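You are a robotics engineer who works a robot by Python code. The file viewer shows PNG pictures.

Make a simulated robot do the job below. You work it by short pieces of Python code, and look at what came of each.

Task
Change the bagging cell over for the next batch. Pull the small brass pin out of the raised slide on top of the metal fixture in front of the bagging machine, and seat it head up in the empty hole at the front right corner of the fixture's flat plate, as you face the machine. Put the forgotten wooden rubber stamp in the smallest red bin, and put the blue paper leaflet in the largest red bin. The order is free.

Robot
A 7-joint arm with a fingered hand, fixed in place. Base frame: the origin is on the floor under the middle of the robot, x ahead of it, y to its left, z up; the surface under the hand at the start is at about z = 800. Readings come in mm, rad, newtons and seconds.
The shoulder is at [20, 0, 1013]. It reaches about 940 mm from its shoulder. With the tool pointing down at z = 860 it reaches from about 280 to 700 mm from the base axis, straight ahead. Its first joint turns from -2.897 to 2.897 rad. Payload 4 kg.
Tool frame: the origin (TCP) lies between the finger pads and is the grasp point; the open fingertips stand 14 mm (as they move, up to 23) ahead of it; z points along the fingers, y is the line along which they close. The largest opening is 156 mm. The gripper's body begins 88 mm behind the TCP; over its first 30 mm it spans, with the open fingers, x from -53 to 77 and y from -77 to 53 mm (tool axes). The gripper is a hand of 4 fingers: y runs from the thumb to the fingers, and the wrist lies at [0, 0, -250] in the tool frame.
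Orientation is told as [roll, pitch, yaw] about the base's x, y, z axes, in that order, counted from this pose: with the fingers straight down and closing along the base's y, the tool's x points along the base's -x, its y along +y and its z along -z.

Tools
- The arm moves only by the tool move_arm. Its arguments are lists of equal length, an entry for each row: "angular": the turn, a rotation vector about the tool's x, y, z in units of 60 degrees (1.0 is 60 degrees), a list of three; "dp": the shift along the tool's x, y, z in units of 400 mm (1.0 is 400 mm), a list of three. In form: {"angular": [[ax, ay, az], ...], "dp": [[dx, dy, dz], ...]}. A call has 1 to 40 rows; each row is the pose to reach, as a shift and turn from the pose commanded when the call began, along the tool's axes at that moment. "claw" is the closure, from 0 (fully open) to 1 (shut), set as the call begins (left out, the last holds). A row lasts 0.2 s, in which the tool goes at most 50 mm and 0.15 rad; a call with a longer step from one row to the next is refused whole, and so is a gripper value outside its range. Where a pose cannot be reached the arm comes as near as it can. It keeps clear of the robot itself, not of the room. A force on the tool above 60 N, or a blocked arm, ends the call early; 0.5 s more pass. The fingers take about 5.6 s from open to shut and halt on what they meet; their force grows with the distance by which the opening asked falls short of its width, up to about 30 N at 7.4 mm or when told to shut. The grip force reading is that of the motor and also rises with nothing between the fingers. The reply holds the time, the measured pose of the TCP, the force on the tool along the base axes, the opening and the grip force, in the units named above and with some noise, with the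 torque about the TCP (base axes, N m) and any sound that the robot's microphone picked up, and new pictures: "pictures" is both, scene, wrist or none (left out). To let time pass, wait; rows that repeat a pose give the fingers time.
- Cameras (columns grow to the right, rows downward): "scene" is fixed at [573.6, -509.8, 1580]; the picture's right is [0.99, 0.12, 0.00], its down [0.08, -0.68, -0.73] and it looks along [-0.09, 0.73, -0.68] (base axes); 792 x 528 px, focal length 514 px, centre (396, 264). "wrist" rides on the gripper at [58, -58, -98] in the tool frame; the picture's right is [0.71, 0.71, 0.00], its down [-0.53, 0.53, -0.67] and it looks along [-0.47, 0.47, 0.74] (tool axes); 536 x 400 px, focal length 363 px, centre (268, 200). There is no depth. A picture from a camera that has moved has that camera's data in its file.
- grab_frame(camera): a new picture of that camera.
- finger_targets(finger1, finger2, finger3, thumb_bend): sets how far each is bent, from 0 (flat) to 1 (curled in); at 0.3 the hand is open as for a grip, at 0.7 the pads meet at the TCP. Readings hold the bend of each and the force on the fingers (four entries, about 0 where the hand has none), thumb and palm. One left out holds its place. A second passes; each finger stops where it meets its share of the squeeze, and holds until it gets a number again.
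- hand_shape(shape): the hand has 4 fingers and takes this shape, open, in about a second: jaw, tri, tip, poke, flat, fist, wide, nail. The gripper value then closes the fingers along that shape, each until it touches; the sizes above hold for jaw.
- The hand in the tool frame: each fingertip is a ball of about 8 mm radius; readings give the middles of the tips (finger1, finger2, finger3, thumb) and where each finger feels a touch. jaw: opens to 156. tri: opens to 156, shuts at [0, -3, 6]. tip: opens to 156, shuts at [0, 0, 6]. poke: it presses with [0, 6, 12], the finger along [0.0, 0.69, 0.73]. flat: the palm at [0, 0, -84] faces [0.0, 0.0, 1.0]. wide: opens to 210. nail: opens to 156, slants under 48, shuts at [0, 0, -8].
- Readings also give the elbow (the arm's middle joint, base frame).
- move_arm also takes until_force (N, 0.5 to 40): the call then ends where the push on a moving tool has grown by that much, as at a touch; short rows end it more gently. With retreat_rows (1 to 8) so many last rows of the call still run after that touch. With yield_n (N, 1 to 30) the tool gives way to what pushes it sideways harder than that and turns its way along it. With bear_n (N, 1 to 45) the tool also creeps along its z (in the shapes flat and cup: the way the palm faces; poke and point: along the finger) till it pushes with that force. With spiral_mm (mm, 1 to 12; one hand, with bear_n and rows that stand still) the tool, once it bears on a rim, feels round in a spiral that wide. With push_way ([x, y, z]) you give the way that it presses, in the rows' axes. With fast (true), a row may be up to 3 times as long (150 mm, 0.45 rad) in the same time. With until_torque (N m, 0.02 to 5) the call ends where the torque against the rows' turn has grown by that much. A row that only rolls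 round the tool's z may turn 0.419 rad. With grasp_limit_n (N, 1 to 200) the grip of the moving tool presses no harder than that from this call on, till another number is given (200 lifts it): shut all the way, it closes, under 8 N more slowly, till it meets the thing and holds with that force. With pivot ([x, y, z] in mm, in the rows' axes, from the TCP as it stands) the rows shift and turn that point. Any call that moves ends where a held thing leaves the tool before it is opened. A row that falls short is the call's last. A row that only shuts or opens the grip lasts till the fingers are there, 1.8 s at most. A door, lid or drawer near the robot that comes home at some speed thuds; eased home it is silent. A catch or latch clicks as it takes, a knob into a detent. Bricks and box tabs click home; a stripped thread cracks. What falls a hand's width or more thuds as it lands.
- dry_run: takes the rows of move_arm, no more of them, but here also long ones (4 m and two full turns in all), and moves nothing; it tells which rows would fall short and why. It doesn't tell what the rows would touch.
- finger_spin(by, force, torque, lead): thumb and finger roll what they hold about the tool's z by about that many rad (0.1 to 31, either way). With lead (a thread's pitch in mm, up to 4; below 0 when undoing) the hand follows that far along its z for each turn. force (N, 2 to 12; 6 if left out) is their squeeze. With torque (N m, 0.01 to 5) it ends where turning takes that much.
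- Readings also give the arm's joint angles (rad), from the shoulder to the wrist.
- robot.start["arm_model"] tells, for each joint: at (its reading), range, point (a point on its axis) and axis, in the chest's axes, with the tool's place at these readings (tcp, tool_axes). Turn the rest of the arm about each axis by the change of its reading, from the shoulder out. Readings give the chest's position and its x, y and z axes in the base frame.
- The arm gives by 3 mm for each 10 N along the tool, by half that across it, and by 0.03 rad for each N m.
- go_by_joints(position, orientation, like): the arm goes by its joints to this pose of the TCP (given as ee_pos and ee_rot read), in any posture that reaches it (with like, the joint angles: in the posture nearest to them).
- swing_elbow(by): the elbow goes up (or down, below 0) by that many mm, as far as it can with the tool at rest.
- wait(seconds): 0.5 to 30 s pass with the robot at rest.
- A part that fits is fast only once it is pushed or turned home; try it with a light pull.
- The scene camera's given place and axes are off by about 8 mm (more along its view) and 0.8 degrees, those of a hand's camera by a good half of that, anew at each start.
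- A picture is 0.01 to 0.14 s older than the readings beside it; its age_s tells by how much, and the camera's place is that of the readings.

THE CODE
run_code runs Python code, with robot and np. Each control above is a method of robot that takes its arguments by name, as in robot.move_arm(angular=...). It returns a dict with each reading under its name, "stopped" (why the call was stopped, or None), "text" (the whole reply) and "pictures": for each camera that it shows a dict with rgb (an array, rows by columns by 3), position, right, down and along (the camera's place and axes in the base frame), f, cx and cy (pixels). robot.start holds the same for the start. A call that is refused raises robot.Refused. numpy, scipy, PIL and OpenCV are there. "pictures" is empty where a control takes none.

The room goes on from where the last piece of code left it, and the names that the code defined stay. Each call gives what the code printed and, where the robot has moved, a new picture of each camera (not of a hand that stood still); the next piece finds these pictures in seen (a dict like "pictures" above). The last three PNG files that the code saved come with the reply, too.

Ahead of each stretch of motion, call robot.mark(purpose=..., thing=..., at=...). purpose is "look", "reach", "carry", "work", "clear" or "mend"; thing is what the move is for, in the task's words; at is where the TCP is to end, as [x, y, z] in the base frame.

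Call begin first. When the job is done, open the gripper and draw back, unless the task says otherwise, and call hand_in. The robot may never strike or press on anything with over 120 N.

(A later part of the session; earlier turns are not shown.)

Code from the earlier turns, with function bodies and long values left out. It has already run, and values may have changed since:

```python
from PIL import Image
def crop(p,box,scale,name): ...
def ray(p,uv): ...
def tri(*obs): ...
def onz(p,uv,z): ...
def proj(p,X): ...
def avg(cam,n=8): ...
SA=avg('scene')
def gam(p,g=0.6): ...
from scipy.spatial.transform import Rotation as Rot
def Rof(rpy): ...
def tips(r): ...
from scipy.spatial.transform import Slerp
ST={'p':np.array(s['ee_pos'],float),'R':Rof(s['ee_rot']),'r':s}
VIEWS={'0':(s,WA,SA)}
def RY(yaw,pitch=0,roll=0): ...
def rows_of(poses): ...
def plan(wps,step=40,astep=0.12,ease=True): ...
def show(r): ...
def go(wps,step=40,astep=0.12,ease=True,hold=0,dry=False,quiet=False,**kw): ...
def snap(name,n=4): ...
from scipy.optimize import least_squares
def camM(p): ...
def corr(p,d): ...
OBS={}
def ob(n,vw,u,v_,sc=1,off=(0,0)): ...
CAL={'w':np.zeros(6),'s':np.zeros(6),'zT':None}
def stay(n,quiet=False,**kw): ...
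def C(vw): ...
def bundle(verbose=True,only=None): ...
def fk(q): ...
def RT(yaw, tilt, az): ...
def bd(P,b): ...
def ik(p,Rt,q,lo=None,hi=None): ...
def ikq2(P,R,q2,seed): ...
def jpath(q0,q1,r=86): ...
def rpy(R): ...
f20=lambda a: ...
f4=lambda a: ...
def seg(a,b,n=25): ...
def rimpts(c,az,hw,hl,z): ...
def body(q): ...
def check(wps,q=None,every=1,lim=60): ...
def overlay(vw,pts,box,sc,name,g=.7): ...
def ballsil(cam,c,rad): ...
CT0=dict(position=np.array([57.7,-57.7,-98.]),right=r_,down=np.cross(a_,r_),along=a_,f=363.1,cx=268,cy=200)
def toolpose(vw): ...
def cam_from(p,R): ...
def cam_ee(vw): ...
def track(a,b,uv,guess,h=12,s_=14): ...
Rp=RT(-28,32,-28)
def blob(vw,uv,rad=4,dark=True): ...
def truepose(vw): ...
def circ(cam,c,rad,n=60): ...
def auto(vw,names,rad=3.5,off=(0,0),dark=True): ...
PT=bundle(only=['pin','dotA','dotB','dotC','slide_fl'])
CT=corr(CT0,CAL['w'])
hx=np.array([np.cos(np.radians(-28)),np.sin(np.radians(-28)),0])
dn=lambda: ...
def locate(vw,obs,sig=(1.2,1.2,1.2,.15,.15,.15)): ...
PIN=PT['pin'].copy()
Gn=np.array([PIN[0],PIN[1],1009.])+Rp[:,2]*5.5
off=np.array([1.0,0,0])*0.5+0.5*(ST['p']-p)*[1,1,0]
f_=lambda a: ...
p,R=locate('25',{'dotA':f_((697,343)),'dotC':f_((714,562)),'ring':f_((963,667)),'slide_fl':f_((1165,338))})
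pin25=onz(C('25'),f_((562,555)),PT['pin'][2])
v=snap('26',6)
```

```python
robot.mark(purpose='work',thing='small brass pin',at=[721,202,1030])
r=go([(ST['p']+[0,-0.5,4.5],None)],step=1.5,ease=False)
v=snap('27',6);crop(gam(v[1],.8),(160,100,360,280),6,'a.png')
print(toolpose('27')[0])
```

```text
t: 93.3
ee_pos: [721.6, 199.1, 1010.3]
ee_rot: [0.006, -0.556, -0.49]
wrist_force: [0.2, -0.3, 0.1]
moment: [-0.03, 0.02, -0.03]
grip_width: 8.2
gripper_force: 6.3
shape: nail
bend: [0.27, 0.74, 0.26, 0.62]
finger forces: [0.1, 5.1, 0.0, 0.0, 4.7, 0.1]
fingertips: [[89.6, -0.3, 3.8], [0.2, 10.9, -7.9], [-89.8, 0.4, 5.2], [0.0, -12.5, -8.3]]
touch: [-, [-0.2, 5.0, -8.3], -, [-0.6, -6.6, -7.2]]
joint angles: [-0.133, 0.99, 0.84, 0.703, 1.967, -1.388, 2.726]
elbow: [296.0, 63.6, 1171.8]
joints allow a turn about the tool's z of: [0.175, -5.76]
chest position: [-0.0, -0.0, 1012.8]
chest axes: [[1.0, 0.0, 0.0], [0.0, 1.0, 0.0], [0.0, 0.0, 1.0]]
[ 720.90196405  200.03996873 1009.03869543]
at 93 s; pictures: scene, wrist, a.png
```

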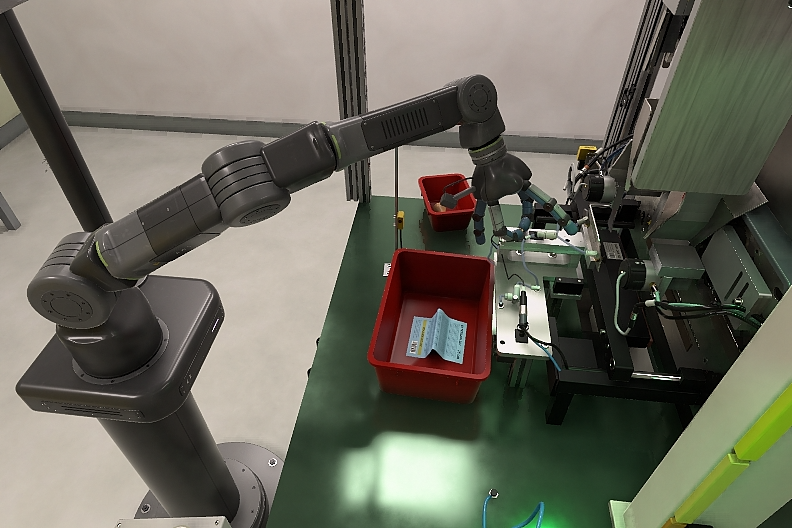

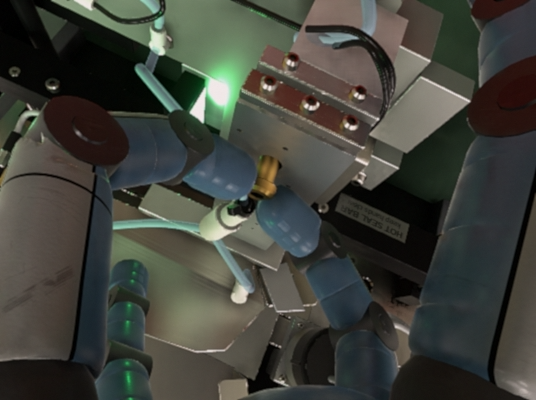

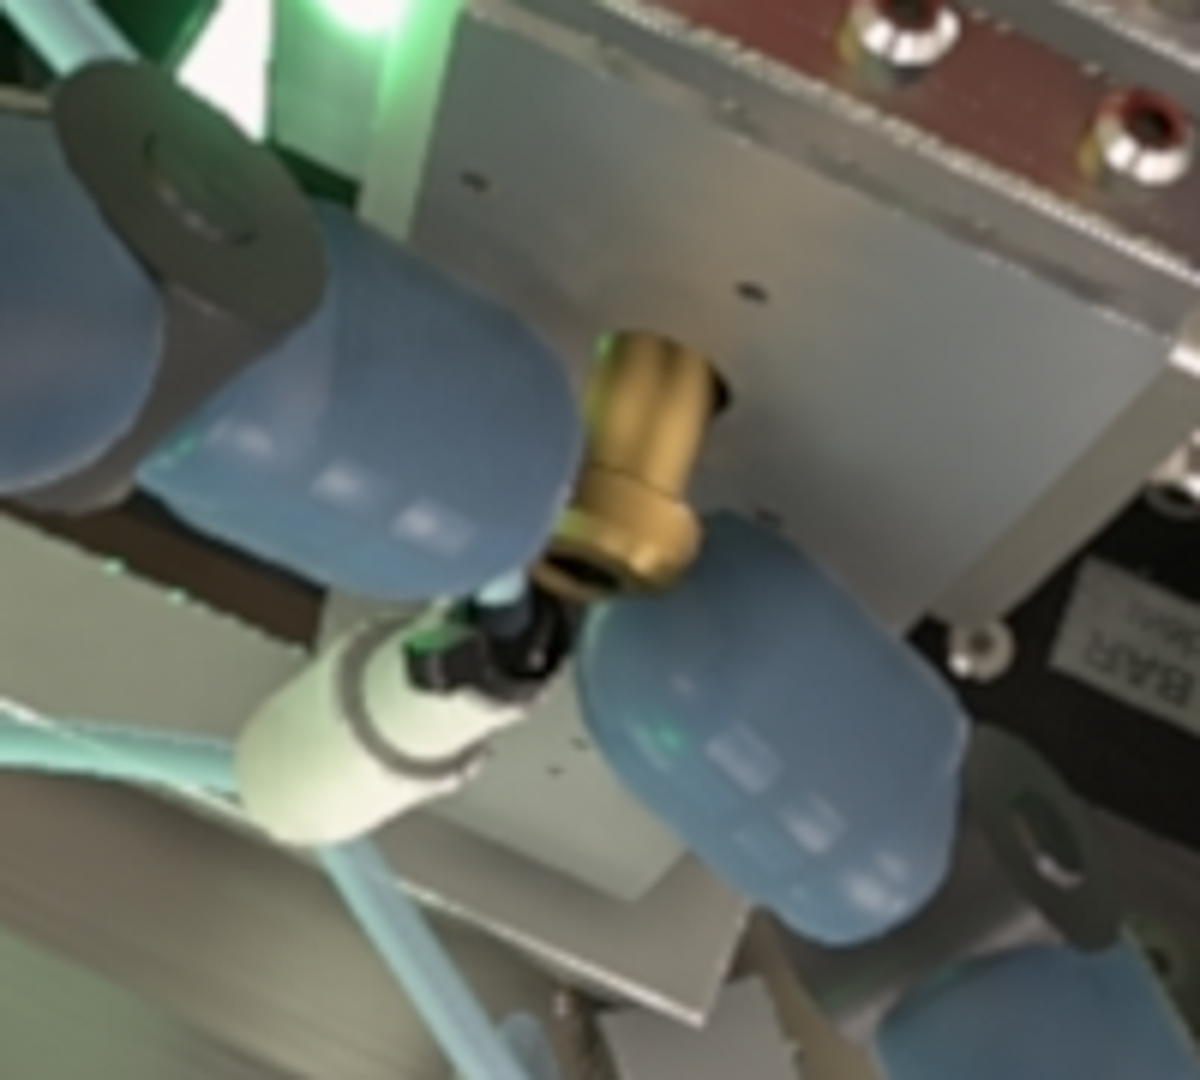

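```python
r=robot.wait(seconds=2.5);ST['r']=r;show(r)
v=snap('28',6)
def strip(vs,box,sc,name,g=.8):
    ims=[np.array(Image.fromarray(gam(VIEWS[w][1],g).astype(np.uint8)).crop(box).resize(((box[2]-box[0])*sc,(box[3]-box[1])*sc),Image.BICUBIC)) for w in vs]
    Image.fromarray(np.hstack(ims)).save(name)
strip(['26','27','28'],(240,145,290,210),10,'a.png')
print(track('27','28',(264,190),(264,190),h=10,s_=4),track('26','28',(264,190),(264,190),h=10,s_=4))
```

```text
t: 95.8
ee_pos: [721.6, 199.1, 1010.1]
ee_rot: [0.005, -0.555, -0.49]
wrist_force: [0.3, 0.5, -0.5]
mean force: [0.1, 0.33, -0.03]
moment: [0.02, -0.02, 0.01]
grip_width: 8.2
gripper_force: 5.8
shape: nail
bend: [0.27, 0.74, 0.27, 0.62]
finger forces: [0.0, 5.2, 0.0, 0.0, 4.8, 0.1]
fingertips: [[89.6, -0.3, 3.8], [0.2, 10.9, -7.9], [-89.8, 0.4, 5.2], [0.0, -12.5, -8.3]]
touch: [-, [-0.2, 5.6, -8.0], -, [0.3, -5.7, -8.6]]
joint angles: [-0.133, 0.99, 0.84, 0.703, 1.967, -1.388, 2.726]
elbow: [301.3, 65.9, 1169.2]
chest position: [-0.0, -0.0, 1012.8]
chest axes: [[1.0, 0.0, 0.0], [0.0, 1.0, 0.0], [0.0, 0.0, 1.0]]
(array([264.  , 190.25]), 0.99) (array([264.25, 191.25]), 0.96)
at 96 s; pictures: scene, wrist, a.png
```

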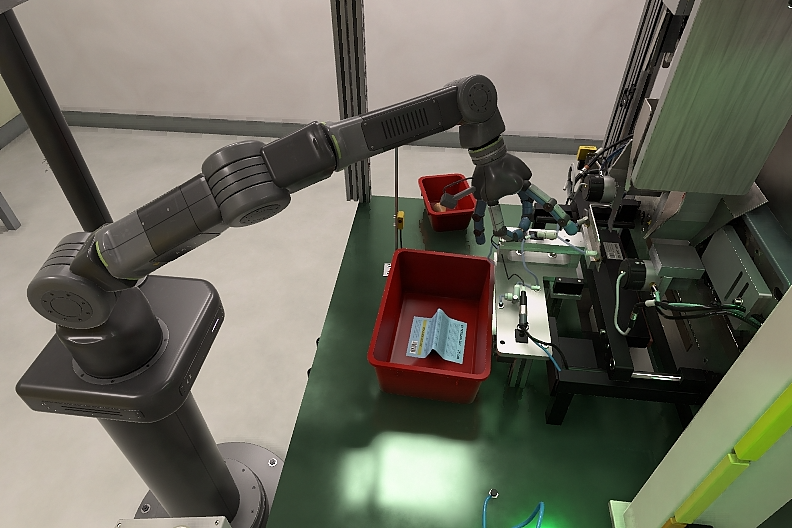

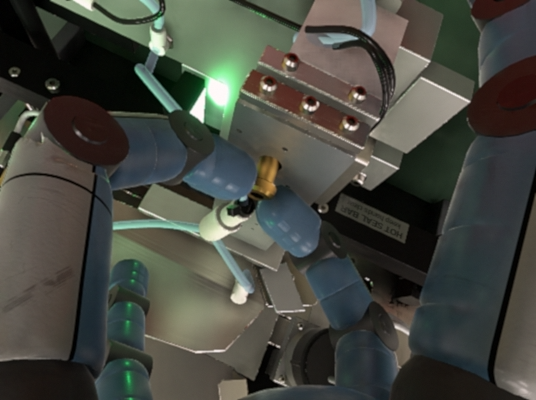

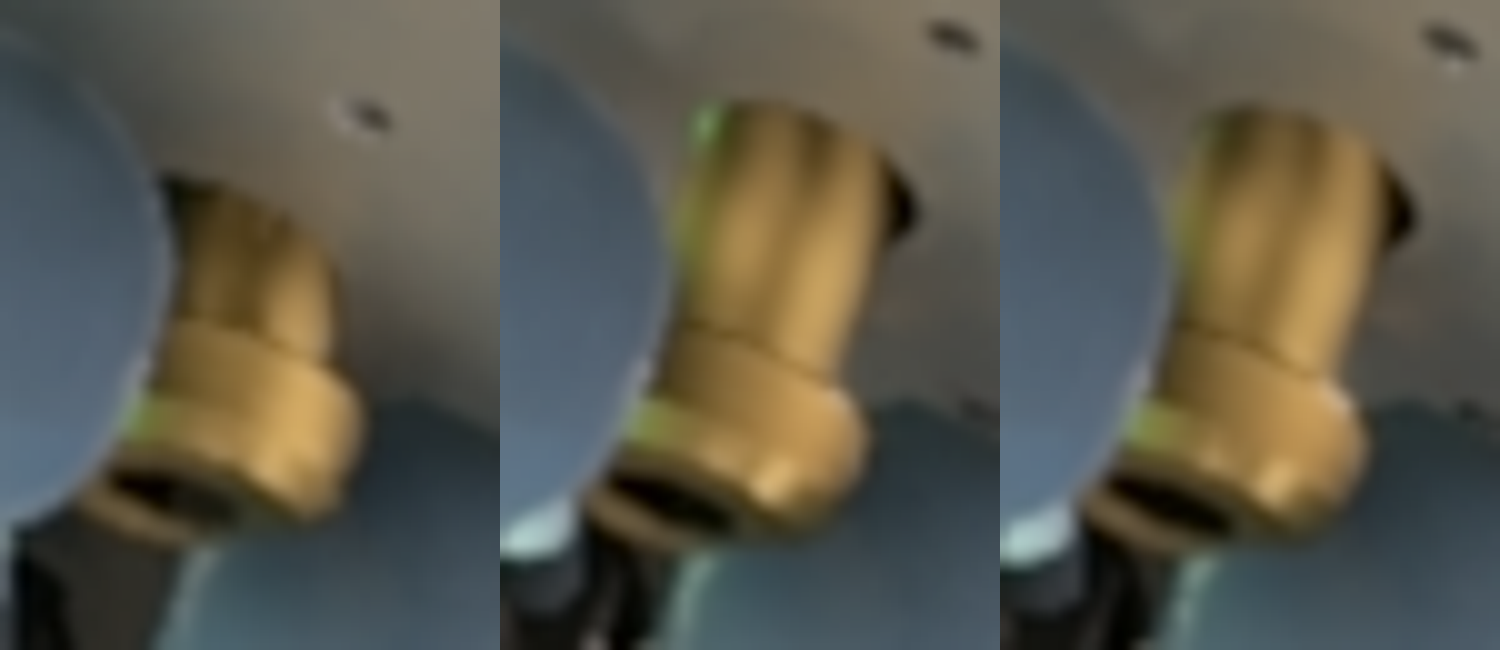

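```python
strip(['25'],(232,150,287,210),18,'a.png');strip(['28'],(237,147,292,207),18,'b.png')
```

```text
at 96 s; pictures: a.png, b.png
```

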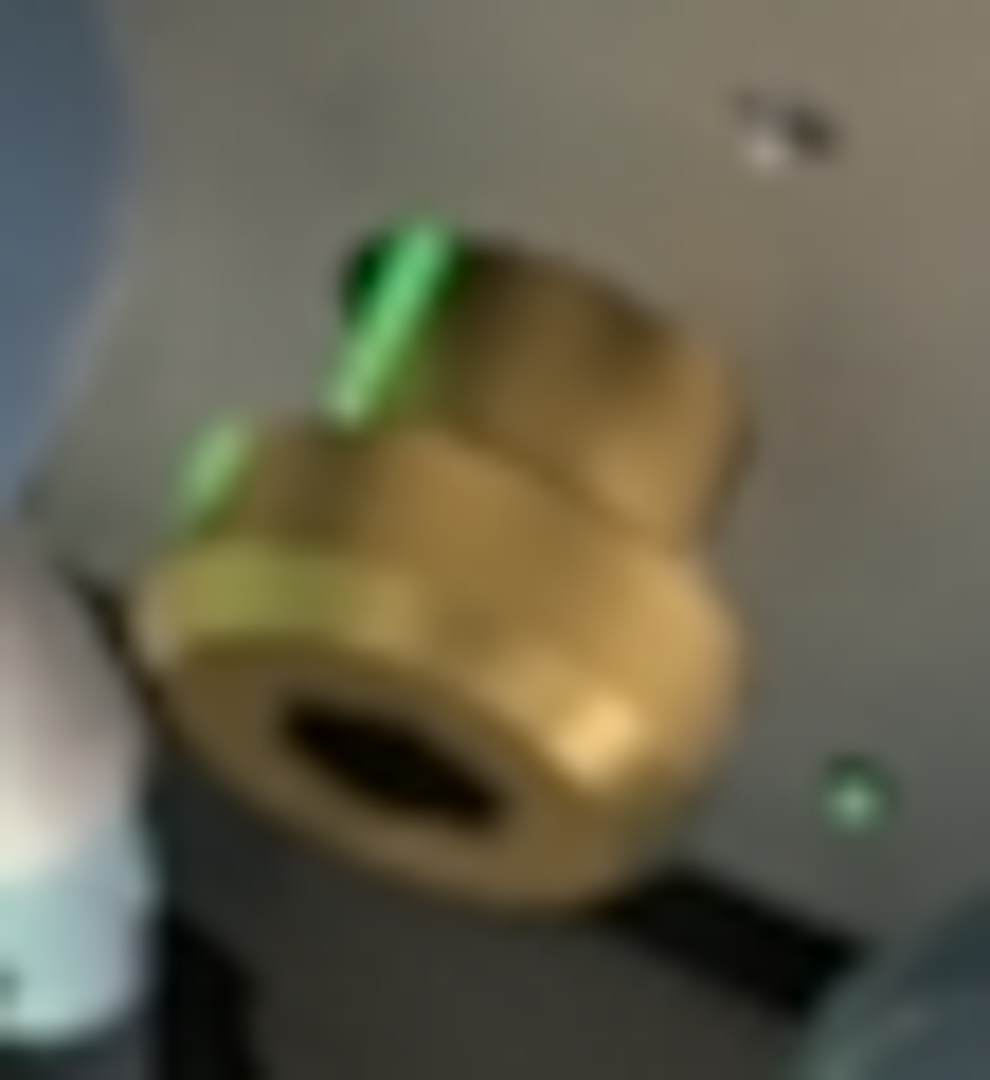

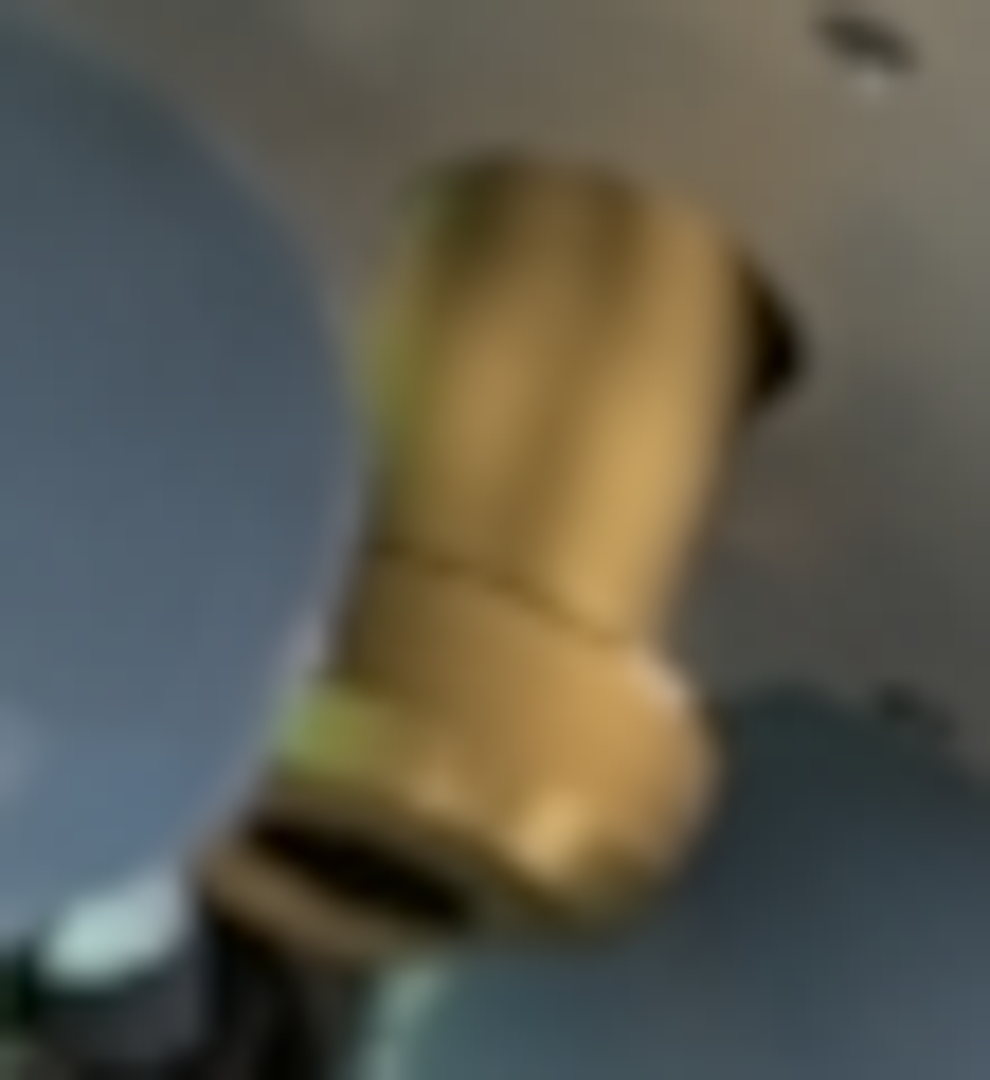

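```python
TT=np.linspace(0,2*np.pi,400)
def projN(c,X):
    v=np.asarray(X)-c['position'];z=v@c['along'];return np.stack([c['cx']+c['f']*(v@c['right'])/z,c['cy']+c['f']*(v@c['down'])/z],-1)
def ring(c,a,h,r):
    u=np.cross(a,[0,1,0.]);u/=np.linalg.norm(u);w=np.cross(a,u);return c+a*h+r*(np.outer(np.cos(TT),u)+np.outer(np.sin(TT),w))
def axis_of(al,be): # al: lean about the pinch axis from tool z toward +x (32 = plumb); be: toward +y
    al,be=np.radians([al,be]);return np.array([np.sin(al)*np.cos(be),np.sin(be),np.cos(al)*np.cos(be)])
def pinres(c,a,dims,E):
    rt,rh,hh,rs,Lp=dims;out=[]
    for k,P in E.items():
        for uv in P:
            if k=='c': out+=list(proj(CT,c)-uv)
            elif k in('top','bot','end'):
                h,rr={'top':(0,rt),'bot':(hh,rh),'end':(Lp,rs)}[k];U=projN(CT,ring(c,a,h,rr));i=np.argmin(np.linalg.norm(U[:-1]-uv,axis=1));t=U[i+1]-U[i];t/=np.linalg.norm(t);e=uv-U[i];out.append(t[0]*e[1]-t[1]*e[0])
            else:
                o,d=ray(CT,uv);n=np.cross(d,a);n/=np.linalg.norm(n);out.append((abs((c-o)@n)-{'side':rh,'shank':rs}[k])*2.8)
    return np.array(out)
def pts(E,sc,off): return {k:np.array(P,float)/sc+off for k,P in E.items()}
E25=pts({'c':[(388,765)],'top':[(200,650),(300,632),(400,662),(500,722),(580,800),(230,780),(380,865)],'bot':[(260,412),(420,430),(540,478),(650,535),(730,620)],'side':[(140,580),(745,680),(700,790)],'shank':[(735,470),(705,540),(340,370)]},18,(232,150))
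o=least_squares(lambda x:np.r_[pinres(x[:3],axis_of(*x[3:5]),list(x[5:])+[20],E25),(x[1]+.5)*5],[-.4,-.5,-7,32,0,4.9,5.8,4.2,3.75],diff_step=1e-3);print(o.x.round(2),o.fun.round(1));DIM=list(o.x[5:])+[20]
E28=pts({'c':[(360,872)],'top':[(330,785),(450,835),(560,900),(210,900),(340,958)],'bot':[(385,548),(500,577),(615,637),(700,715)],'side':[(722,770),(680,870)],'shank':[(752,320),(715,480),(670,620),(410,215),(370,310)]},18,(237,147))
o=least_squares(lambda x:np.r_[pinres(x[:3],axis_of(*x[3:5]),DIM,E28),(x[1]-0)*2],[-.4,-.5,-7,32,1],diff_step=1e-3);print(o.x.round(2),o.fun.round(1))
c,a=o.x[:3],axis_of(*o.x[3:5])
overlay('28',[(projN(CT,ring(c,a,h,rr))[::4],(255,0,0)) for h,rr in[(0,DIM[0]),(DIM[2],DIM[1]),(13,DIM[3])]],(237,147,292,207),18,'a.png')
```

```text
[-0.51 -0.5  -6.79 29.61  0.41  4.41  5.86  4.24  4.01] [-0.2  0.   0.1 -0.3 -0.2  0.2  0.2 -0.1 -0.1 -0.2  0.2  0.4 -0.2 -0.3
 -0.1 -0.1 -0.  -0.  -0.   0.  -0. ]
[ 0.7   0.14 -9.01 30.7  -4.01] [-0.1  0.4  0.3  0.6 -0.1 -0.2  0.1  0.2 -0.3 -0.3 -0.3  0.1 -0.3 -1.4
 -0.3 -0.1 -1.1 -0.9  0.3]
at 96 s; pictures: a.png
```

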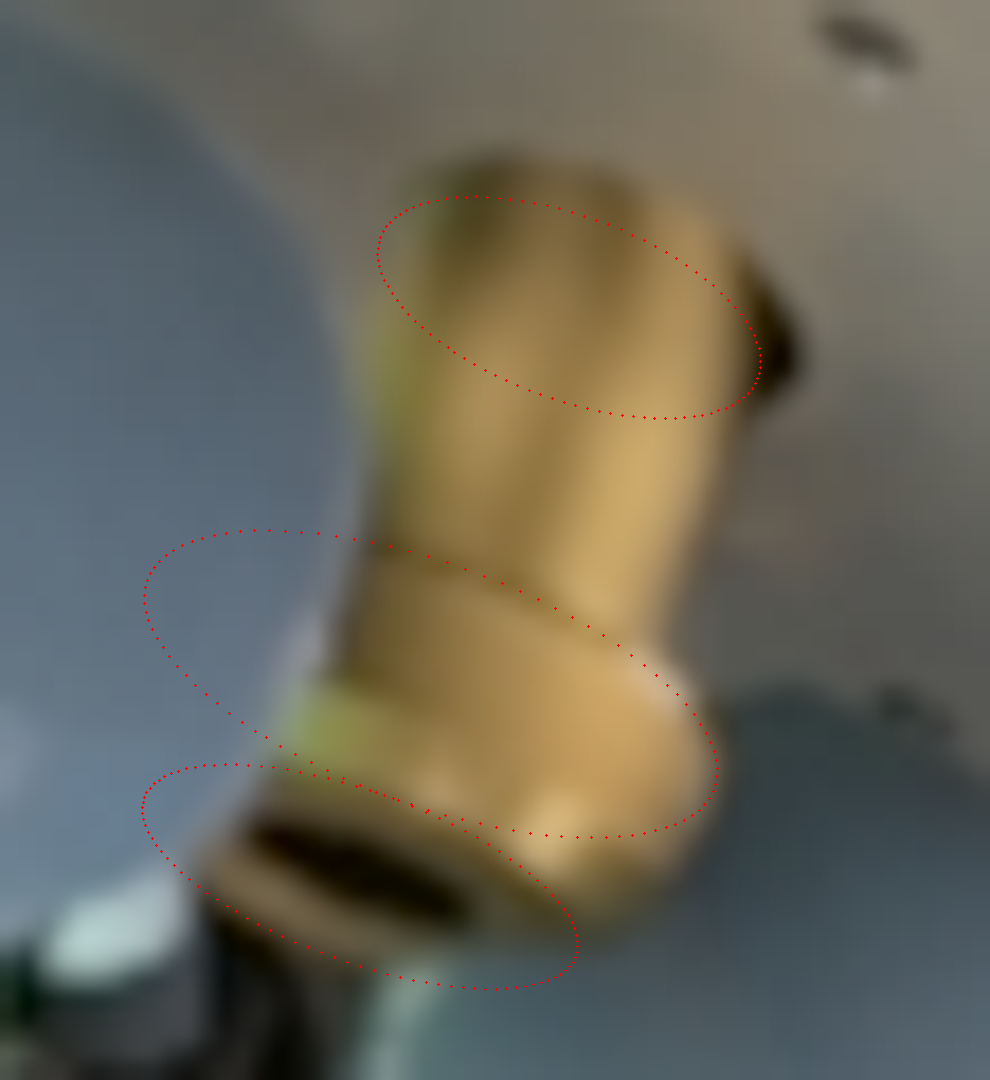

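```python
r=go([(ST['p']+[0.3,0.8,4],None),(ST['p']+[0.3,0.8,16],None)],step=3,ease=False)
v=snap('29',6);crop(gam(v[1],.8),(160,80,360,260),6,'a.png');strip(['29'],(237,127,307,207),14,'b.png')
print(toolpose('29')[0])
```

```text
t: 97.5
ee_pos: [722.0, 201.7, 1025.3]
ee_rot: [0.005, -0.555, -0.49]
wrist_force: [0.1, -0.9, 0.0]
moment: [-0.01, -0.04, -0.02]
grip_width: 8.1
gripper_force: 6.0
shape: nail
bend: [0.27, 0.73, 0.27, 0.62]
finger forces: [0.0, 4.5, 0.0, 0.0, 4.3, 0.1]
fingertips: [[89.6, -0.3, 3.8], [0.2, 10.9, -7.9], [-89.8, 0.4, 5.2], [0.0, -12.5, -8.3]]
touch: [-, [1.2, 6.3, -7.5], -, [0.8, -6.0, -7.9]]
joint angles: [-0.162, 0.997, 0.841, 0.63, 1.967, -1.424, 2.688]
elbow: [300.2, 74.6, 1170.2]
joints allow a turn about the tool's z of: [0.349, -5.585]
chest position: [-0.0, -0.0, 1012.8]
chest axes: [[1.0, 0.0, 0.0], [0.0, 1.0, 0.0], [0.0, 0.0, 1.0]]
[ 721.45812842  201.82676948 1024.24861043]
at 98 s; pictures: scene, wrist, a.png, b.png
```

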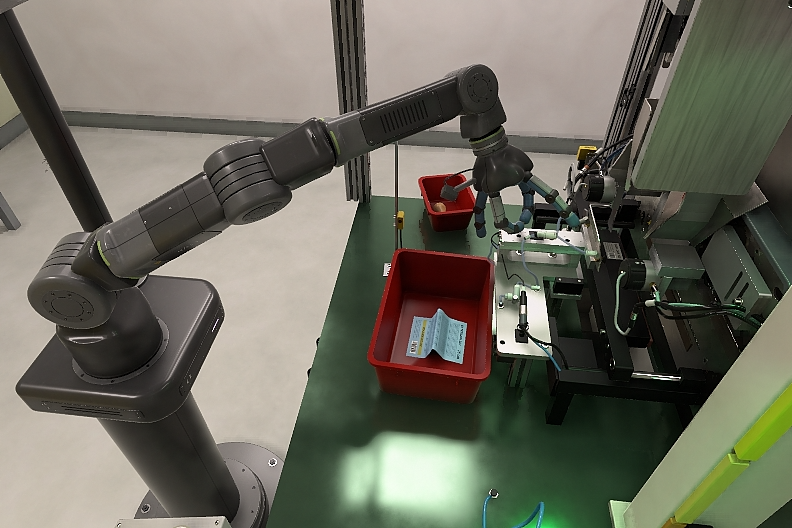

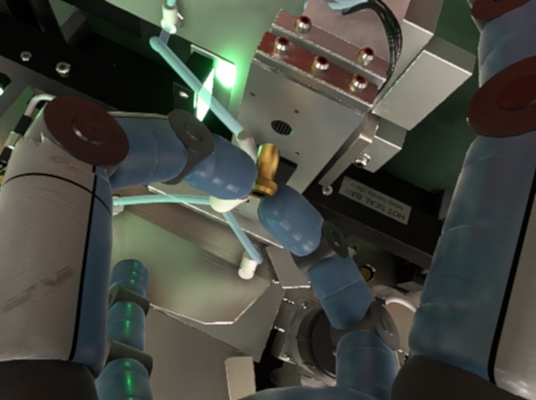

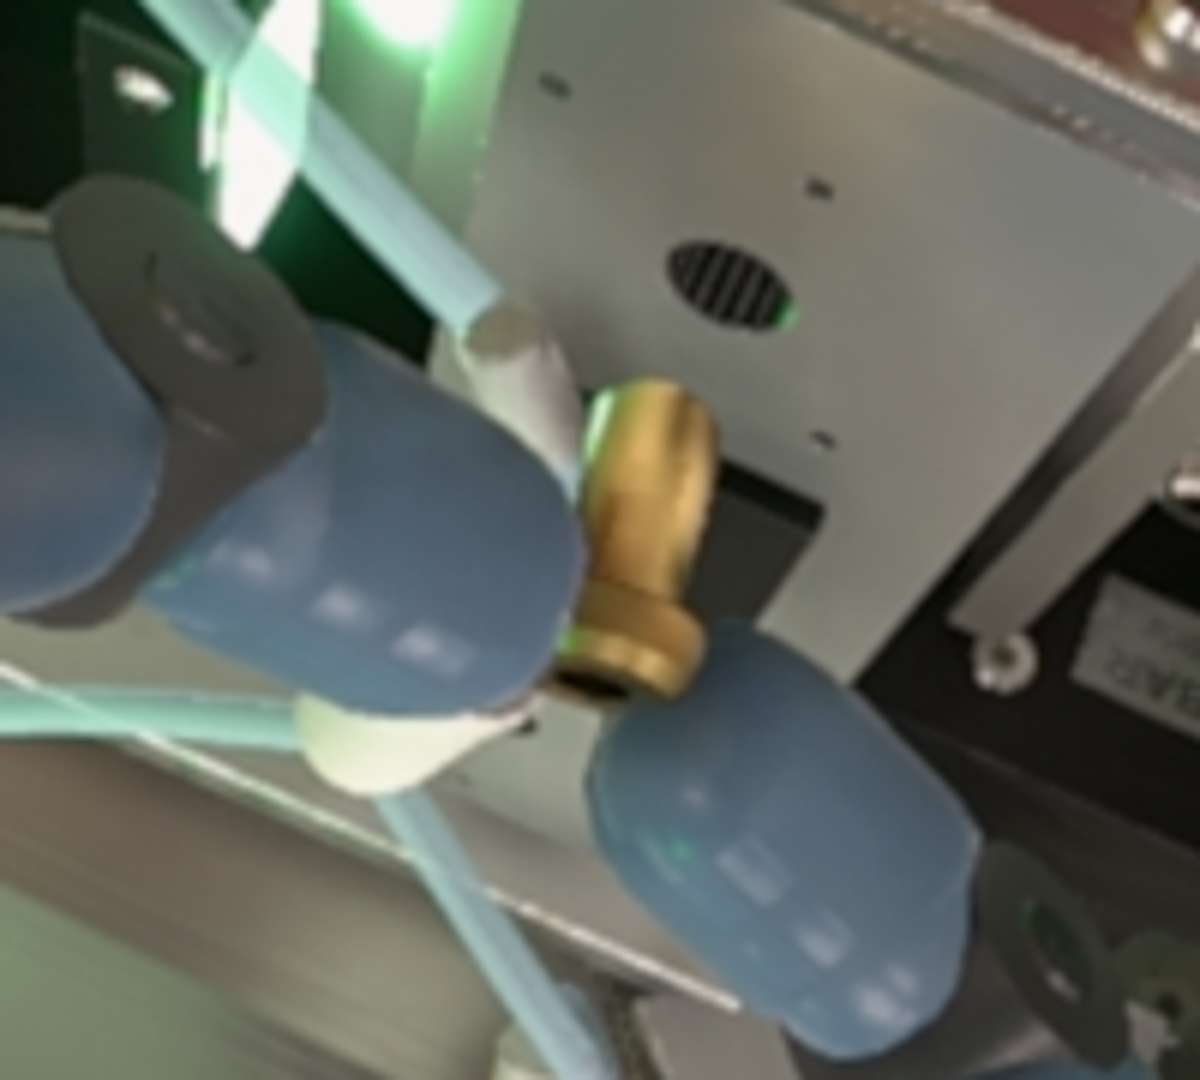

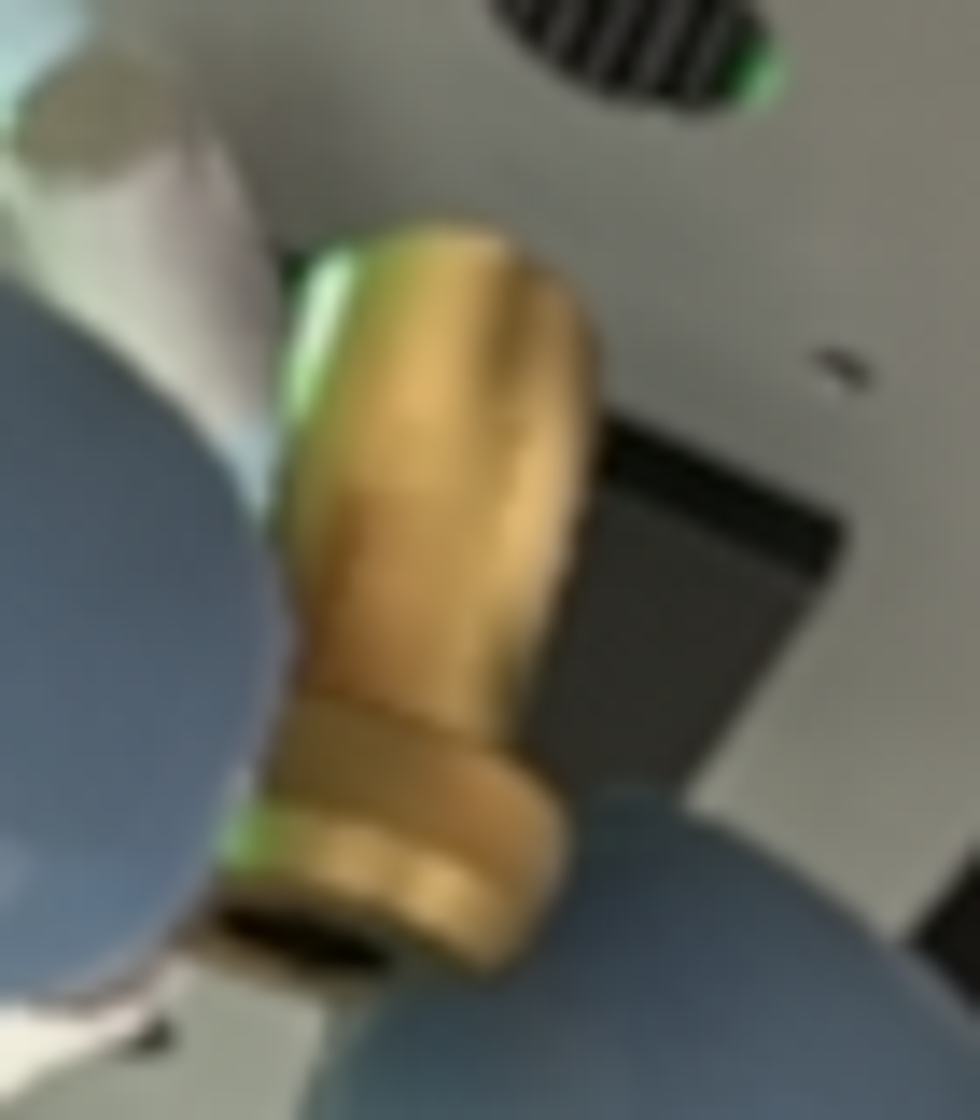

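```python
def fitpin(E,x0=(0.5,0,-9,32,-6),freeL=False,verbose=True):
    def f(x):
        d=list(DIM)
        if freeL: d[3],d[4]=x[5],x[6]
        return np.r_[pinres(x[:3],axis_of(*x[3:5]),d,E),(x[1]-0.3)*1.5]
    x=np.array(list(x0)+([3.8,17] if freeL else []),float)
    for it in range(25):
        r0=f(x);J=np.array([(f(x+h)-f(x-h))/0.3 for h in np.eye(len(x))*0.15]).T
        x-=np.linalg.solve(J.T@J+1e-4*np.eye(len(x)),J.T@r0)*0.7
    if verbose: print('pin',x.round(2),'sd',(0.4*np.sqrt(np.diag(np.linalg.inv(J.T@J)))).round(1),f(x).round(1))
    return x
E29=pts({'c':[(305,938)],'top':[(290,870),(400,908),(470,960),(190,950),(330,995)],'bot':[(305,697),(420,727),(500,752),(555,805)],'side':[(570,860),(535,935)],'shank':[(600,400),(570,560),(525,710),(300,290),(275,460)],'end':[(350,243),(450,220),(520,245),(580,305)]},14,(237,127))
x=fitpin(E29,freeL=True);DIM[3],DIM[4]=x[5:7];fitpin(E28);fitpin(E25)
c,a=x[:3],axis_of(*x[3:5])
overlay('29',[(projN(CT,ring(c,a,h,rr))[::4],(255,0,0)) for h,rr in[(0,DIM[0]),(DIM[2],DIM[1]),(DIM[4],DIM[3])]],(237,127,307,207),14,'a.png')
f_=lambda a:np.array(a)/6+[160,80]
p,R=locate('29',{'dotA':blob('29',f_((820,187)),3.5),'dotB':blob('29',f_((553,84)),3.5),'dotC':blob('29',f_((823,438)),3.5),'ring':f_((1004,660)),'bs1':f_((141,88))})
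print('old hole',onz(C('29'),f_((731,287)),1001.1),np.linalg.norm(onz(C('29'),f_((669,258)),1001.1)-onz(C('29'),f_((794,316)),1001.1)))
crop(gam(VIEWS['4'][1],.8),(140,300,250,400),10,'b.png');crop(SA,(488,318,548,366),16,'c.png')
print(proj(C('4'),PT['hole']))
```

```text
pin [  1.15   0.47  -8.1   31.52 -10.69   3.99  17.69] sd [0.3 0.3 0.4 0.8 0.6 0.1 0.2] [-0.2 -0.  -0.5 -0.3 -0.1  0.1  0.2  0.5  0.5 -0.2  0.4  0.4 -0.7 -0.1
  0.6  0.   0.7 -0.8  0.5 -0.9 -0.5  1.2  0.3]
pin [ 0.38  0.48 -8.48 30.46 -4.  ] sd [0.3 0.2 0.4 0.8 0.6] [ 0.   0.4  0.4  0.6 -0.1 -0.3  0.1  0.1 -0.3 -0.3 -0.3  0.1 -0.2 -1.3
 -0.3 -0.  -1.  -0.8  0.3]
pin [-1.17  0.12 -5.7  29.28  0.75] sd [0.3 0.2 0.4 0.9 0.8] [-0.1 -0.   0.  -0.3 -0.1  0.3  0.2 -0.2 -0.1 -0.4  0.2  0.3 -0.3 -0.5
  0.1  0.   0.1  0.1  0.1  0.3 -0.3]
loc 29 [ 0.41 -0.23 -0.78  0.01 -0.03  0.01] res [-0.  -0.2  0.3  0.2 -0.1 -0.   0.1  0.2 -0.3 -0.2]
old hole [ 717.4  202.6 1001.1] 8.700574693662471
[188.10247736 356.06011984]
at 98 s; pictures: a.png, b.png, c.png
```

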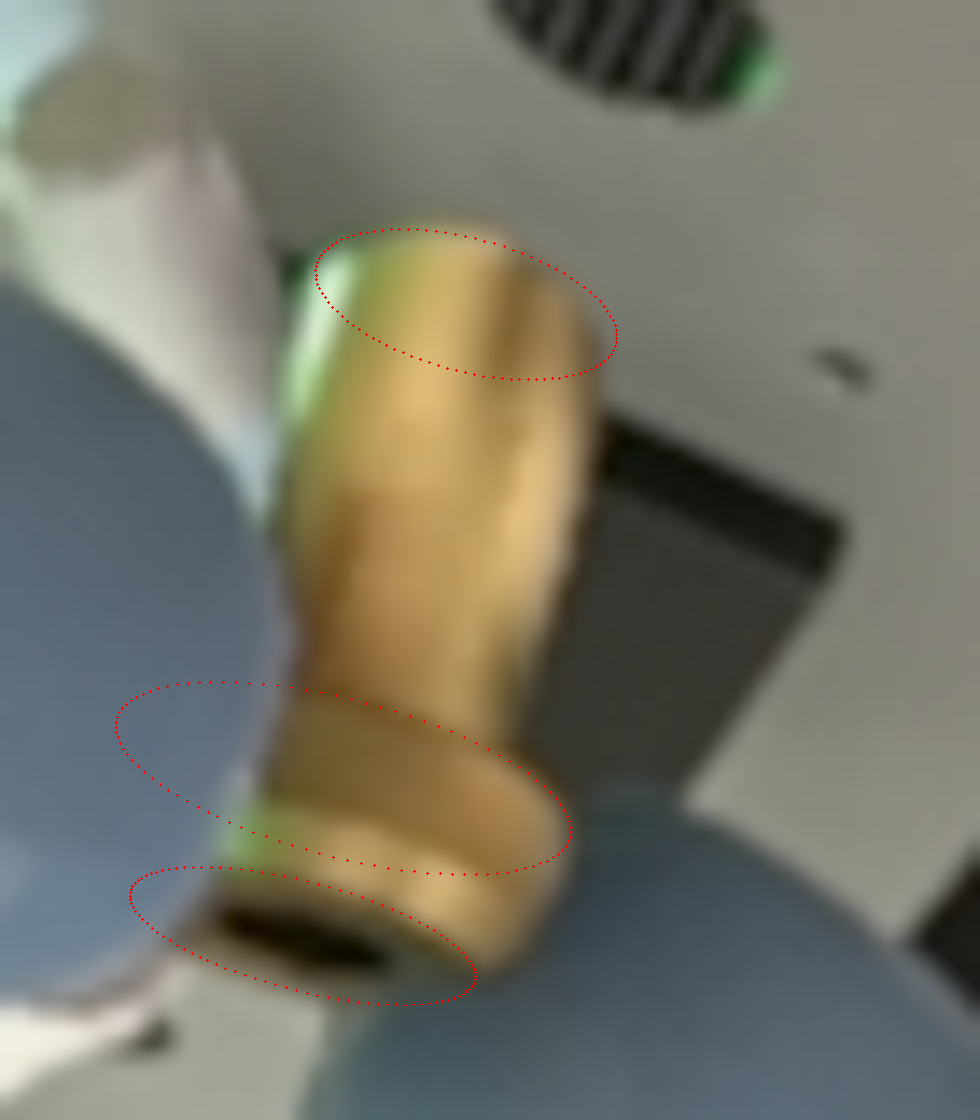

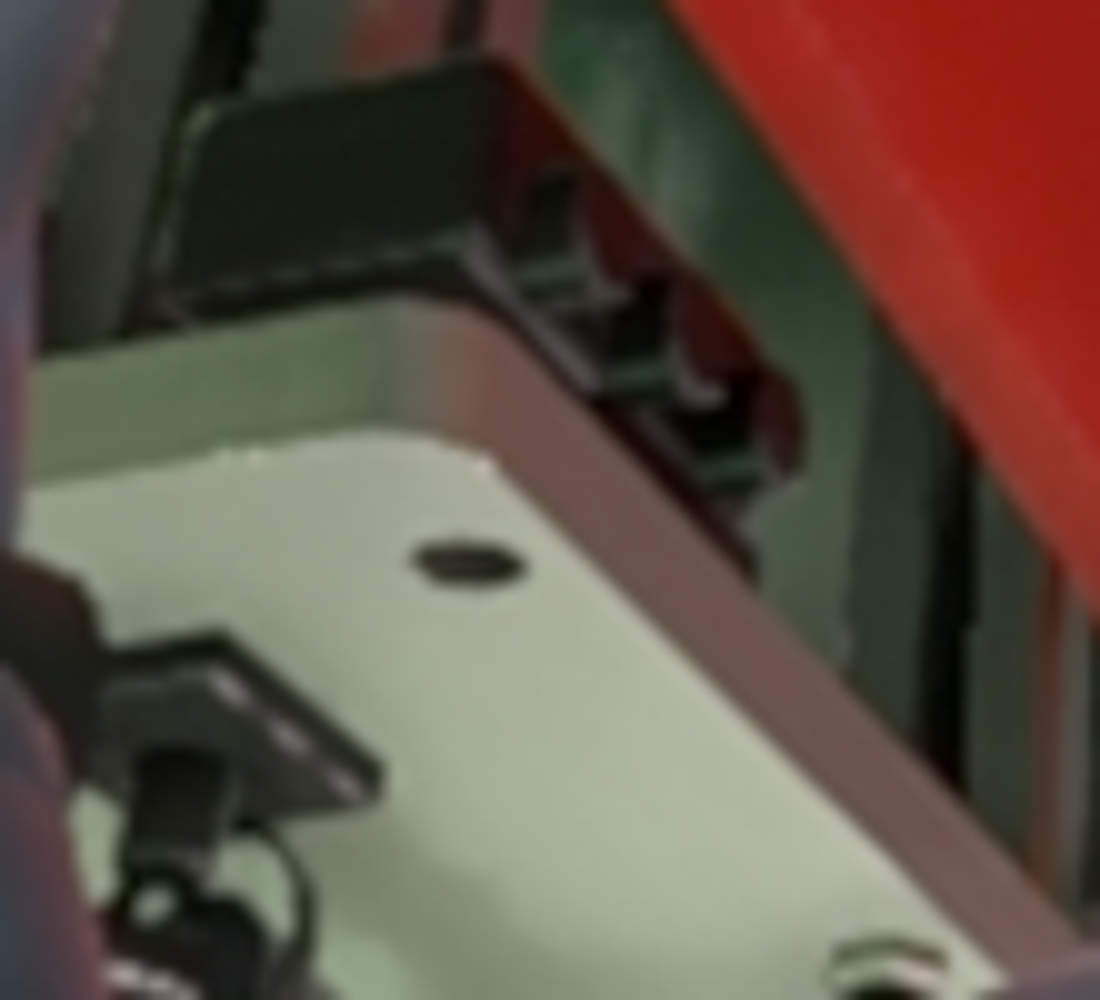

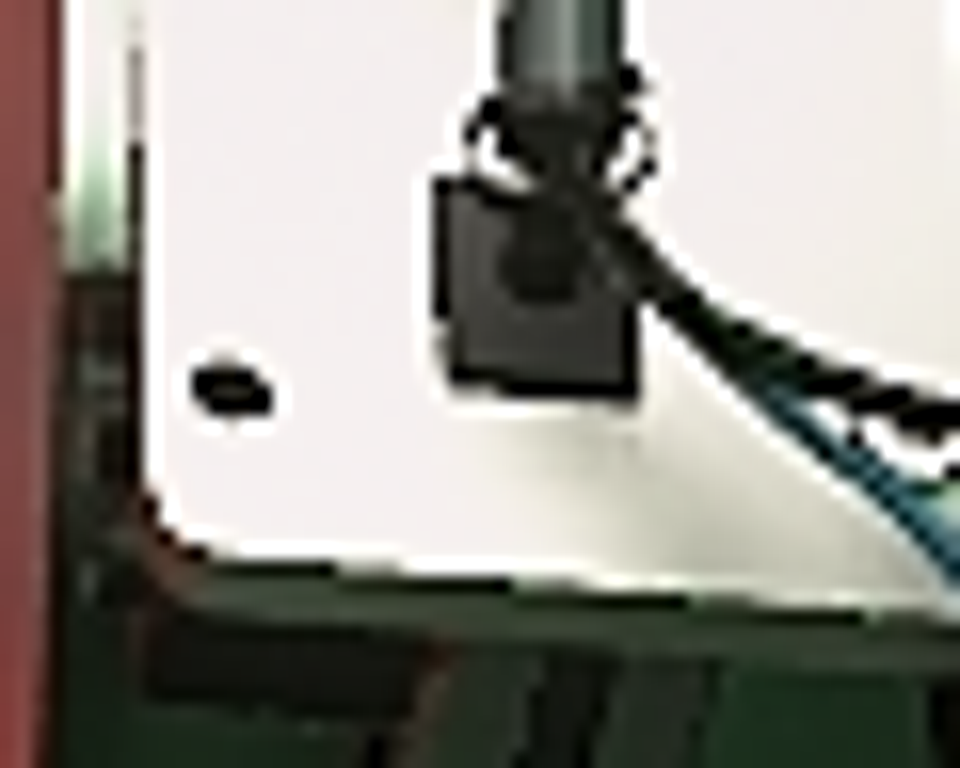

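```python
ob('hole','4',*blob('4',(186.9,356.4),8));ob('hole','S',*blob('S',(502.5,342.3),3.6));ob('hole','0',*blob('0',(201.6,266),3.6));print(OBS['hole'])
ob('br1','4',222,632,10,(140,300));ob('br1','S',446,390,16,(488,318));ob('br2','4',387,772,10,(140,300));ob('br2','S',430,190,16,(488,318))
ob('br1','0',324,215,5,(130,230));ob('br2','0',385,249,5,(130,230))
PT=bundle(only=['hole','br1','br2']);CT=corr(CT0,CAL['w'])
def plumb(R,a):
    w=R@a;ax=np.cross(w,[0,0,-1.]);return Rot.from_rotvec(ax/np.linalg.norm(ax)*np.arcsin(np.linalg.norm(ax))).as_matrix()@R
a=axis_of(32.5,-10);tip_t=x[:3]+axis_of(*x[3:5])*18
Rh=plumb(Rp,a);H=PT['hole'].copy();Gh=H-Rh@tip_t;print(Gh,rpy(Rh))
W=[((712,185,1040),Rp),((695,100,1035),Slerp([0,1],Rot.from_matrix([Rp,Rh]))(.5).as_matrix()),(Gh+[0,18,55],Rh),(Gh+[0,0,24],Rh)]
go(W,dry=True,step=25)
robot.mark(purpose='carry',thing='small brass pin',at=(Gh-[0,0,7]).round().tolist())
r=go(W,step=25)
v=snap('30',6);crop(gam(v[1],.8),(0,0,536,400),3,'a.png');strip(['30'],(237,127,307,207),14,'b.png');crop(gam(v[2]),(420,230,580,390),6,'c.png')
print(toolpose('30')[0])
```

```text
{'S': array([502.49153787, 342.49150116]), '0': array([201.59810708, 266.13137449]), '4': array([186.98983879, 356.4703128 ])}
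w [ 3.66  2.48 -4.8   0.03  0.35 -0.08] s [ 7.480e+00  3.100e+00 -1.362e+01  7.000e-02  1.000e-02  2.900e-01] zT 799.9 cost 25.0
hole [689.2   4.9 943.6] {'S': [0.0, -0.1], '0': [-0.0, -0.1], '4': [-0.0, 0.0]}
br1 [710.3   7.5 944.1] {'4': [0.2, -0.1], 'S': [0.1, -0.3], '0': [-0.4, -0.0]}
br2 [709.9  32.1 944.6] {'4': [0.0, -0.0], 'S': [0.0, -0.0], '0': [-0.1, 0.0]}
{'S0': [1.4, 0.1], 'S1': [-0.0, 0.3], 'S2': [0.9, 0.8], 'S3': [-0.7, 0.4], 'S4': [1.7, -0.1], 'S5': [-1.0, -0.6], 'S6': [-1.0, 0.4]}
{'0': [-0.27, -0.03, -0.04, 0.02, -0.05, -0.03], '1': [0.5, 0.03, -0.22, -0.02, 0.09, -0.02], '10': [-0.2, -0.32, -0.02, 0.03, -0.02, -0.0], '13': [0.06, -0.12, -0.03, 0.01, 0.01, 0.0], '19': [0.31, 0.3, -0.18, -0.05, 0.03, 0.0], '2': [-0.33, 0.5, -0.05, -0.06, -0.05, 0.02], '20': [0.1, -0.26, -0.18, 0.04, 0.03, -0.0], '21': [-0.28, -0.11, 0.38, 0.02, -0.04, 0.01], '4': [0.23, -0.09, 0.11, 0.03, 0.05, -0.01], '7': [0.02, 0.08, 0.08, -0.01, 0.0, 0.0], '8': [-0.3, -0.19, 0.02, 0.04, -0.06, -0.02], '9': [0.28, 0.32, 0.03, -0.04, 0.04, 0.04]}
[694.04064996   3.23461242 955.41418336] [ 0.20610032 -0.55758298 -0.59810679]
12 every row is in reach
fingertips at the last pose, as now bent (base frame): [[633.0, 44.0, 930.0], [694.0, 12.0, 989.0], [759.0, -42.0, 1025.0], [684.0, -8.0, 986.0]]
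t: 100.4
ee_pos: [693.9, 0.9, 981.8]
ee_rot: [0.206, -0.563, -0.598]
wrist_force: [0.4, 0.4, -0.4]
moment: [-0.02, 0.0, -0.03]
grip_width: 8.0
gripper_force: 6.2
shape: nail
bend: [0.27, 0.73, 0.27, 0.62]
finger forces: [0.1, 4.4, 0.1, 0.0, 4.5, 0.1]
fingertips: [[89.6, -0.3, 3.8], [-0.2, 12.4, -7.9], [-89.8, 0.4, 5.2], [0.1, -11.3, -9.1]]
touch: [-, [1.4, 5.7, -7.5], -, [0.9, -6.0, -7.0]]
joint angles: [0.578, 0.668, 0.946, 1.457, 2.131, -0.853, 2.752]
elbow: [219.1, -91.9, 1257.0]
joints allow a turn about the tool's z of: [0.349, -5.76]
chest position: [-0.0, -0.0, 1012.8]
chest axes: [[1.0, 0.0, 0.0], [0.0, 1.0, 0.0], [0.0, 0.0, 1.0]]
[693.86950132   1.29526848 979.98167401]
at 100 s; pictures: scene, wrist, a.png, b.png, c.png
```

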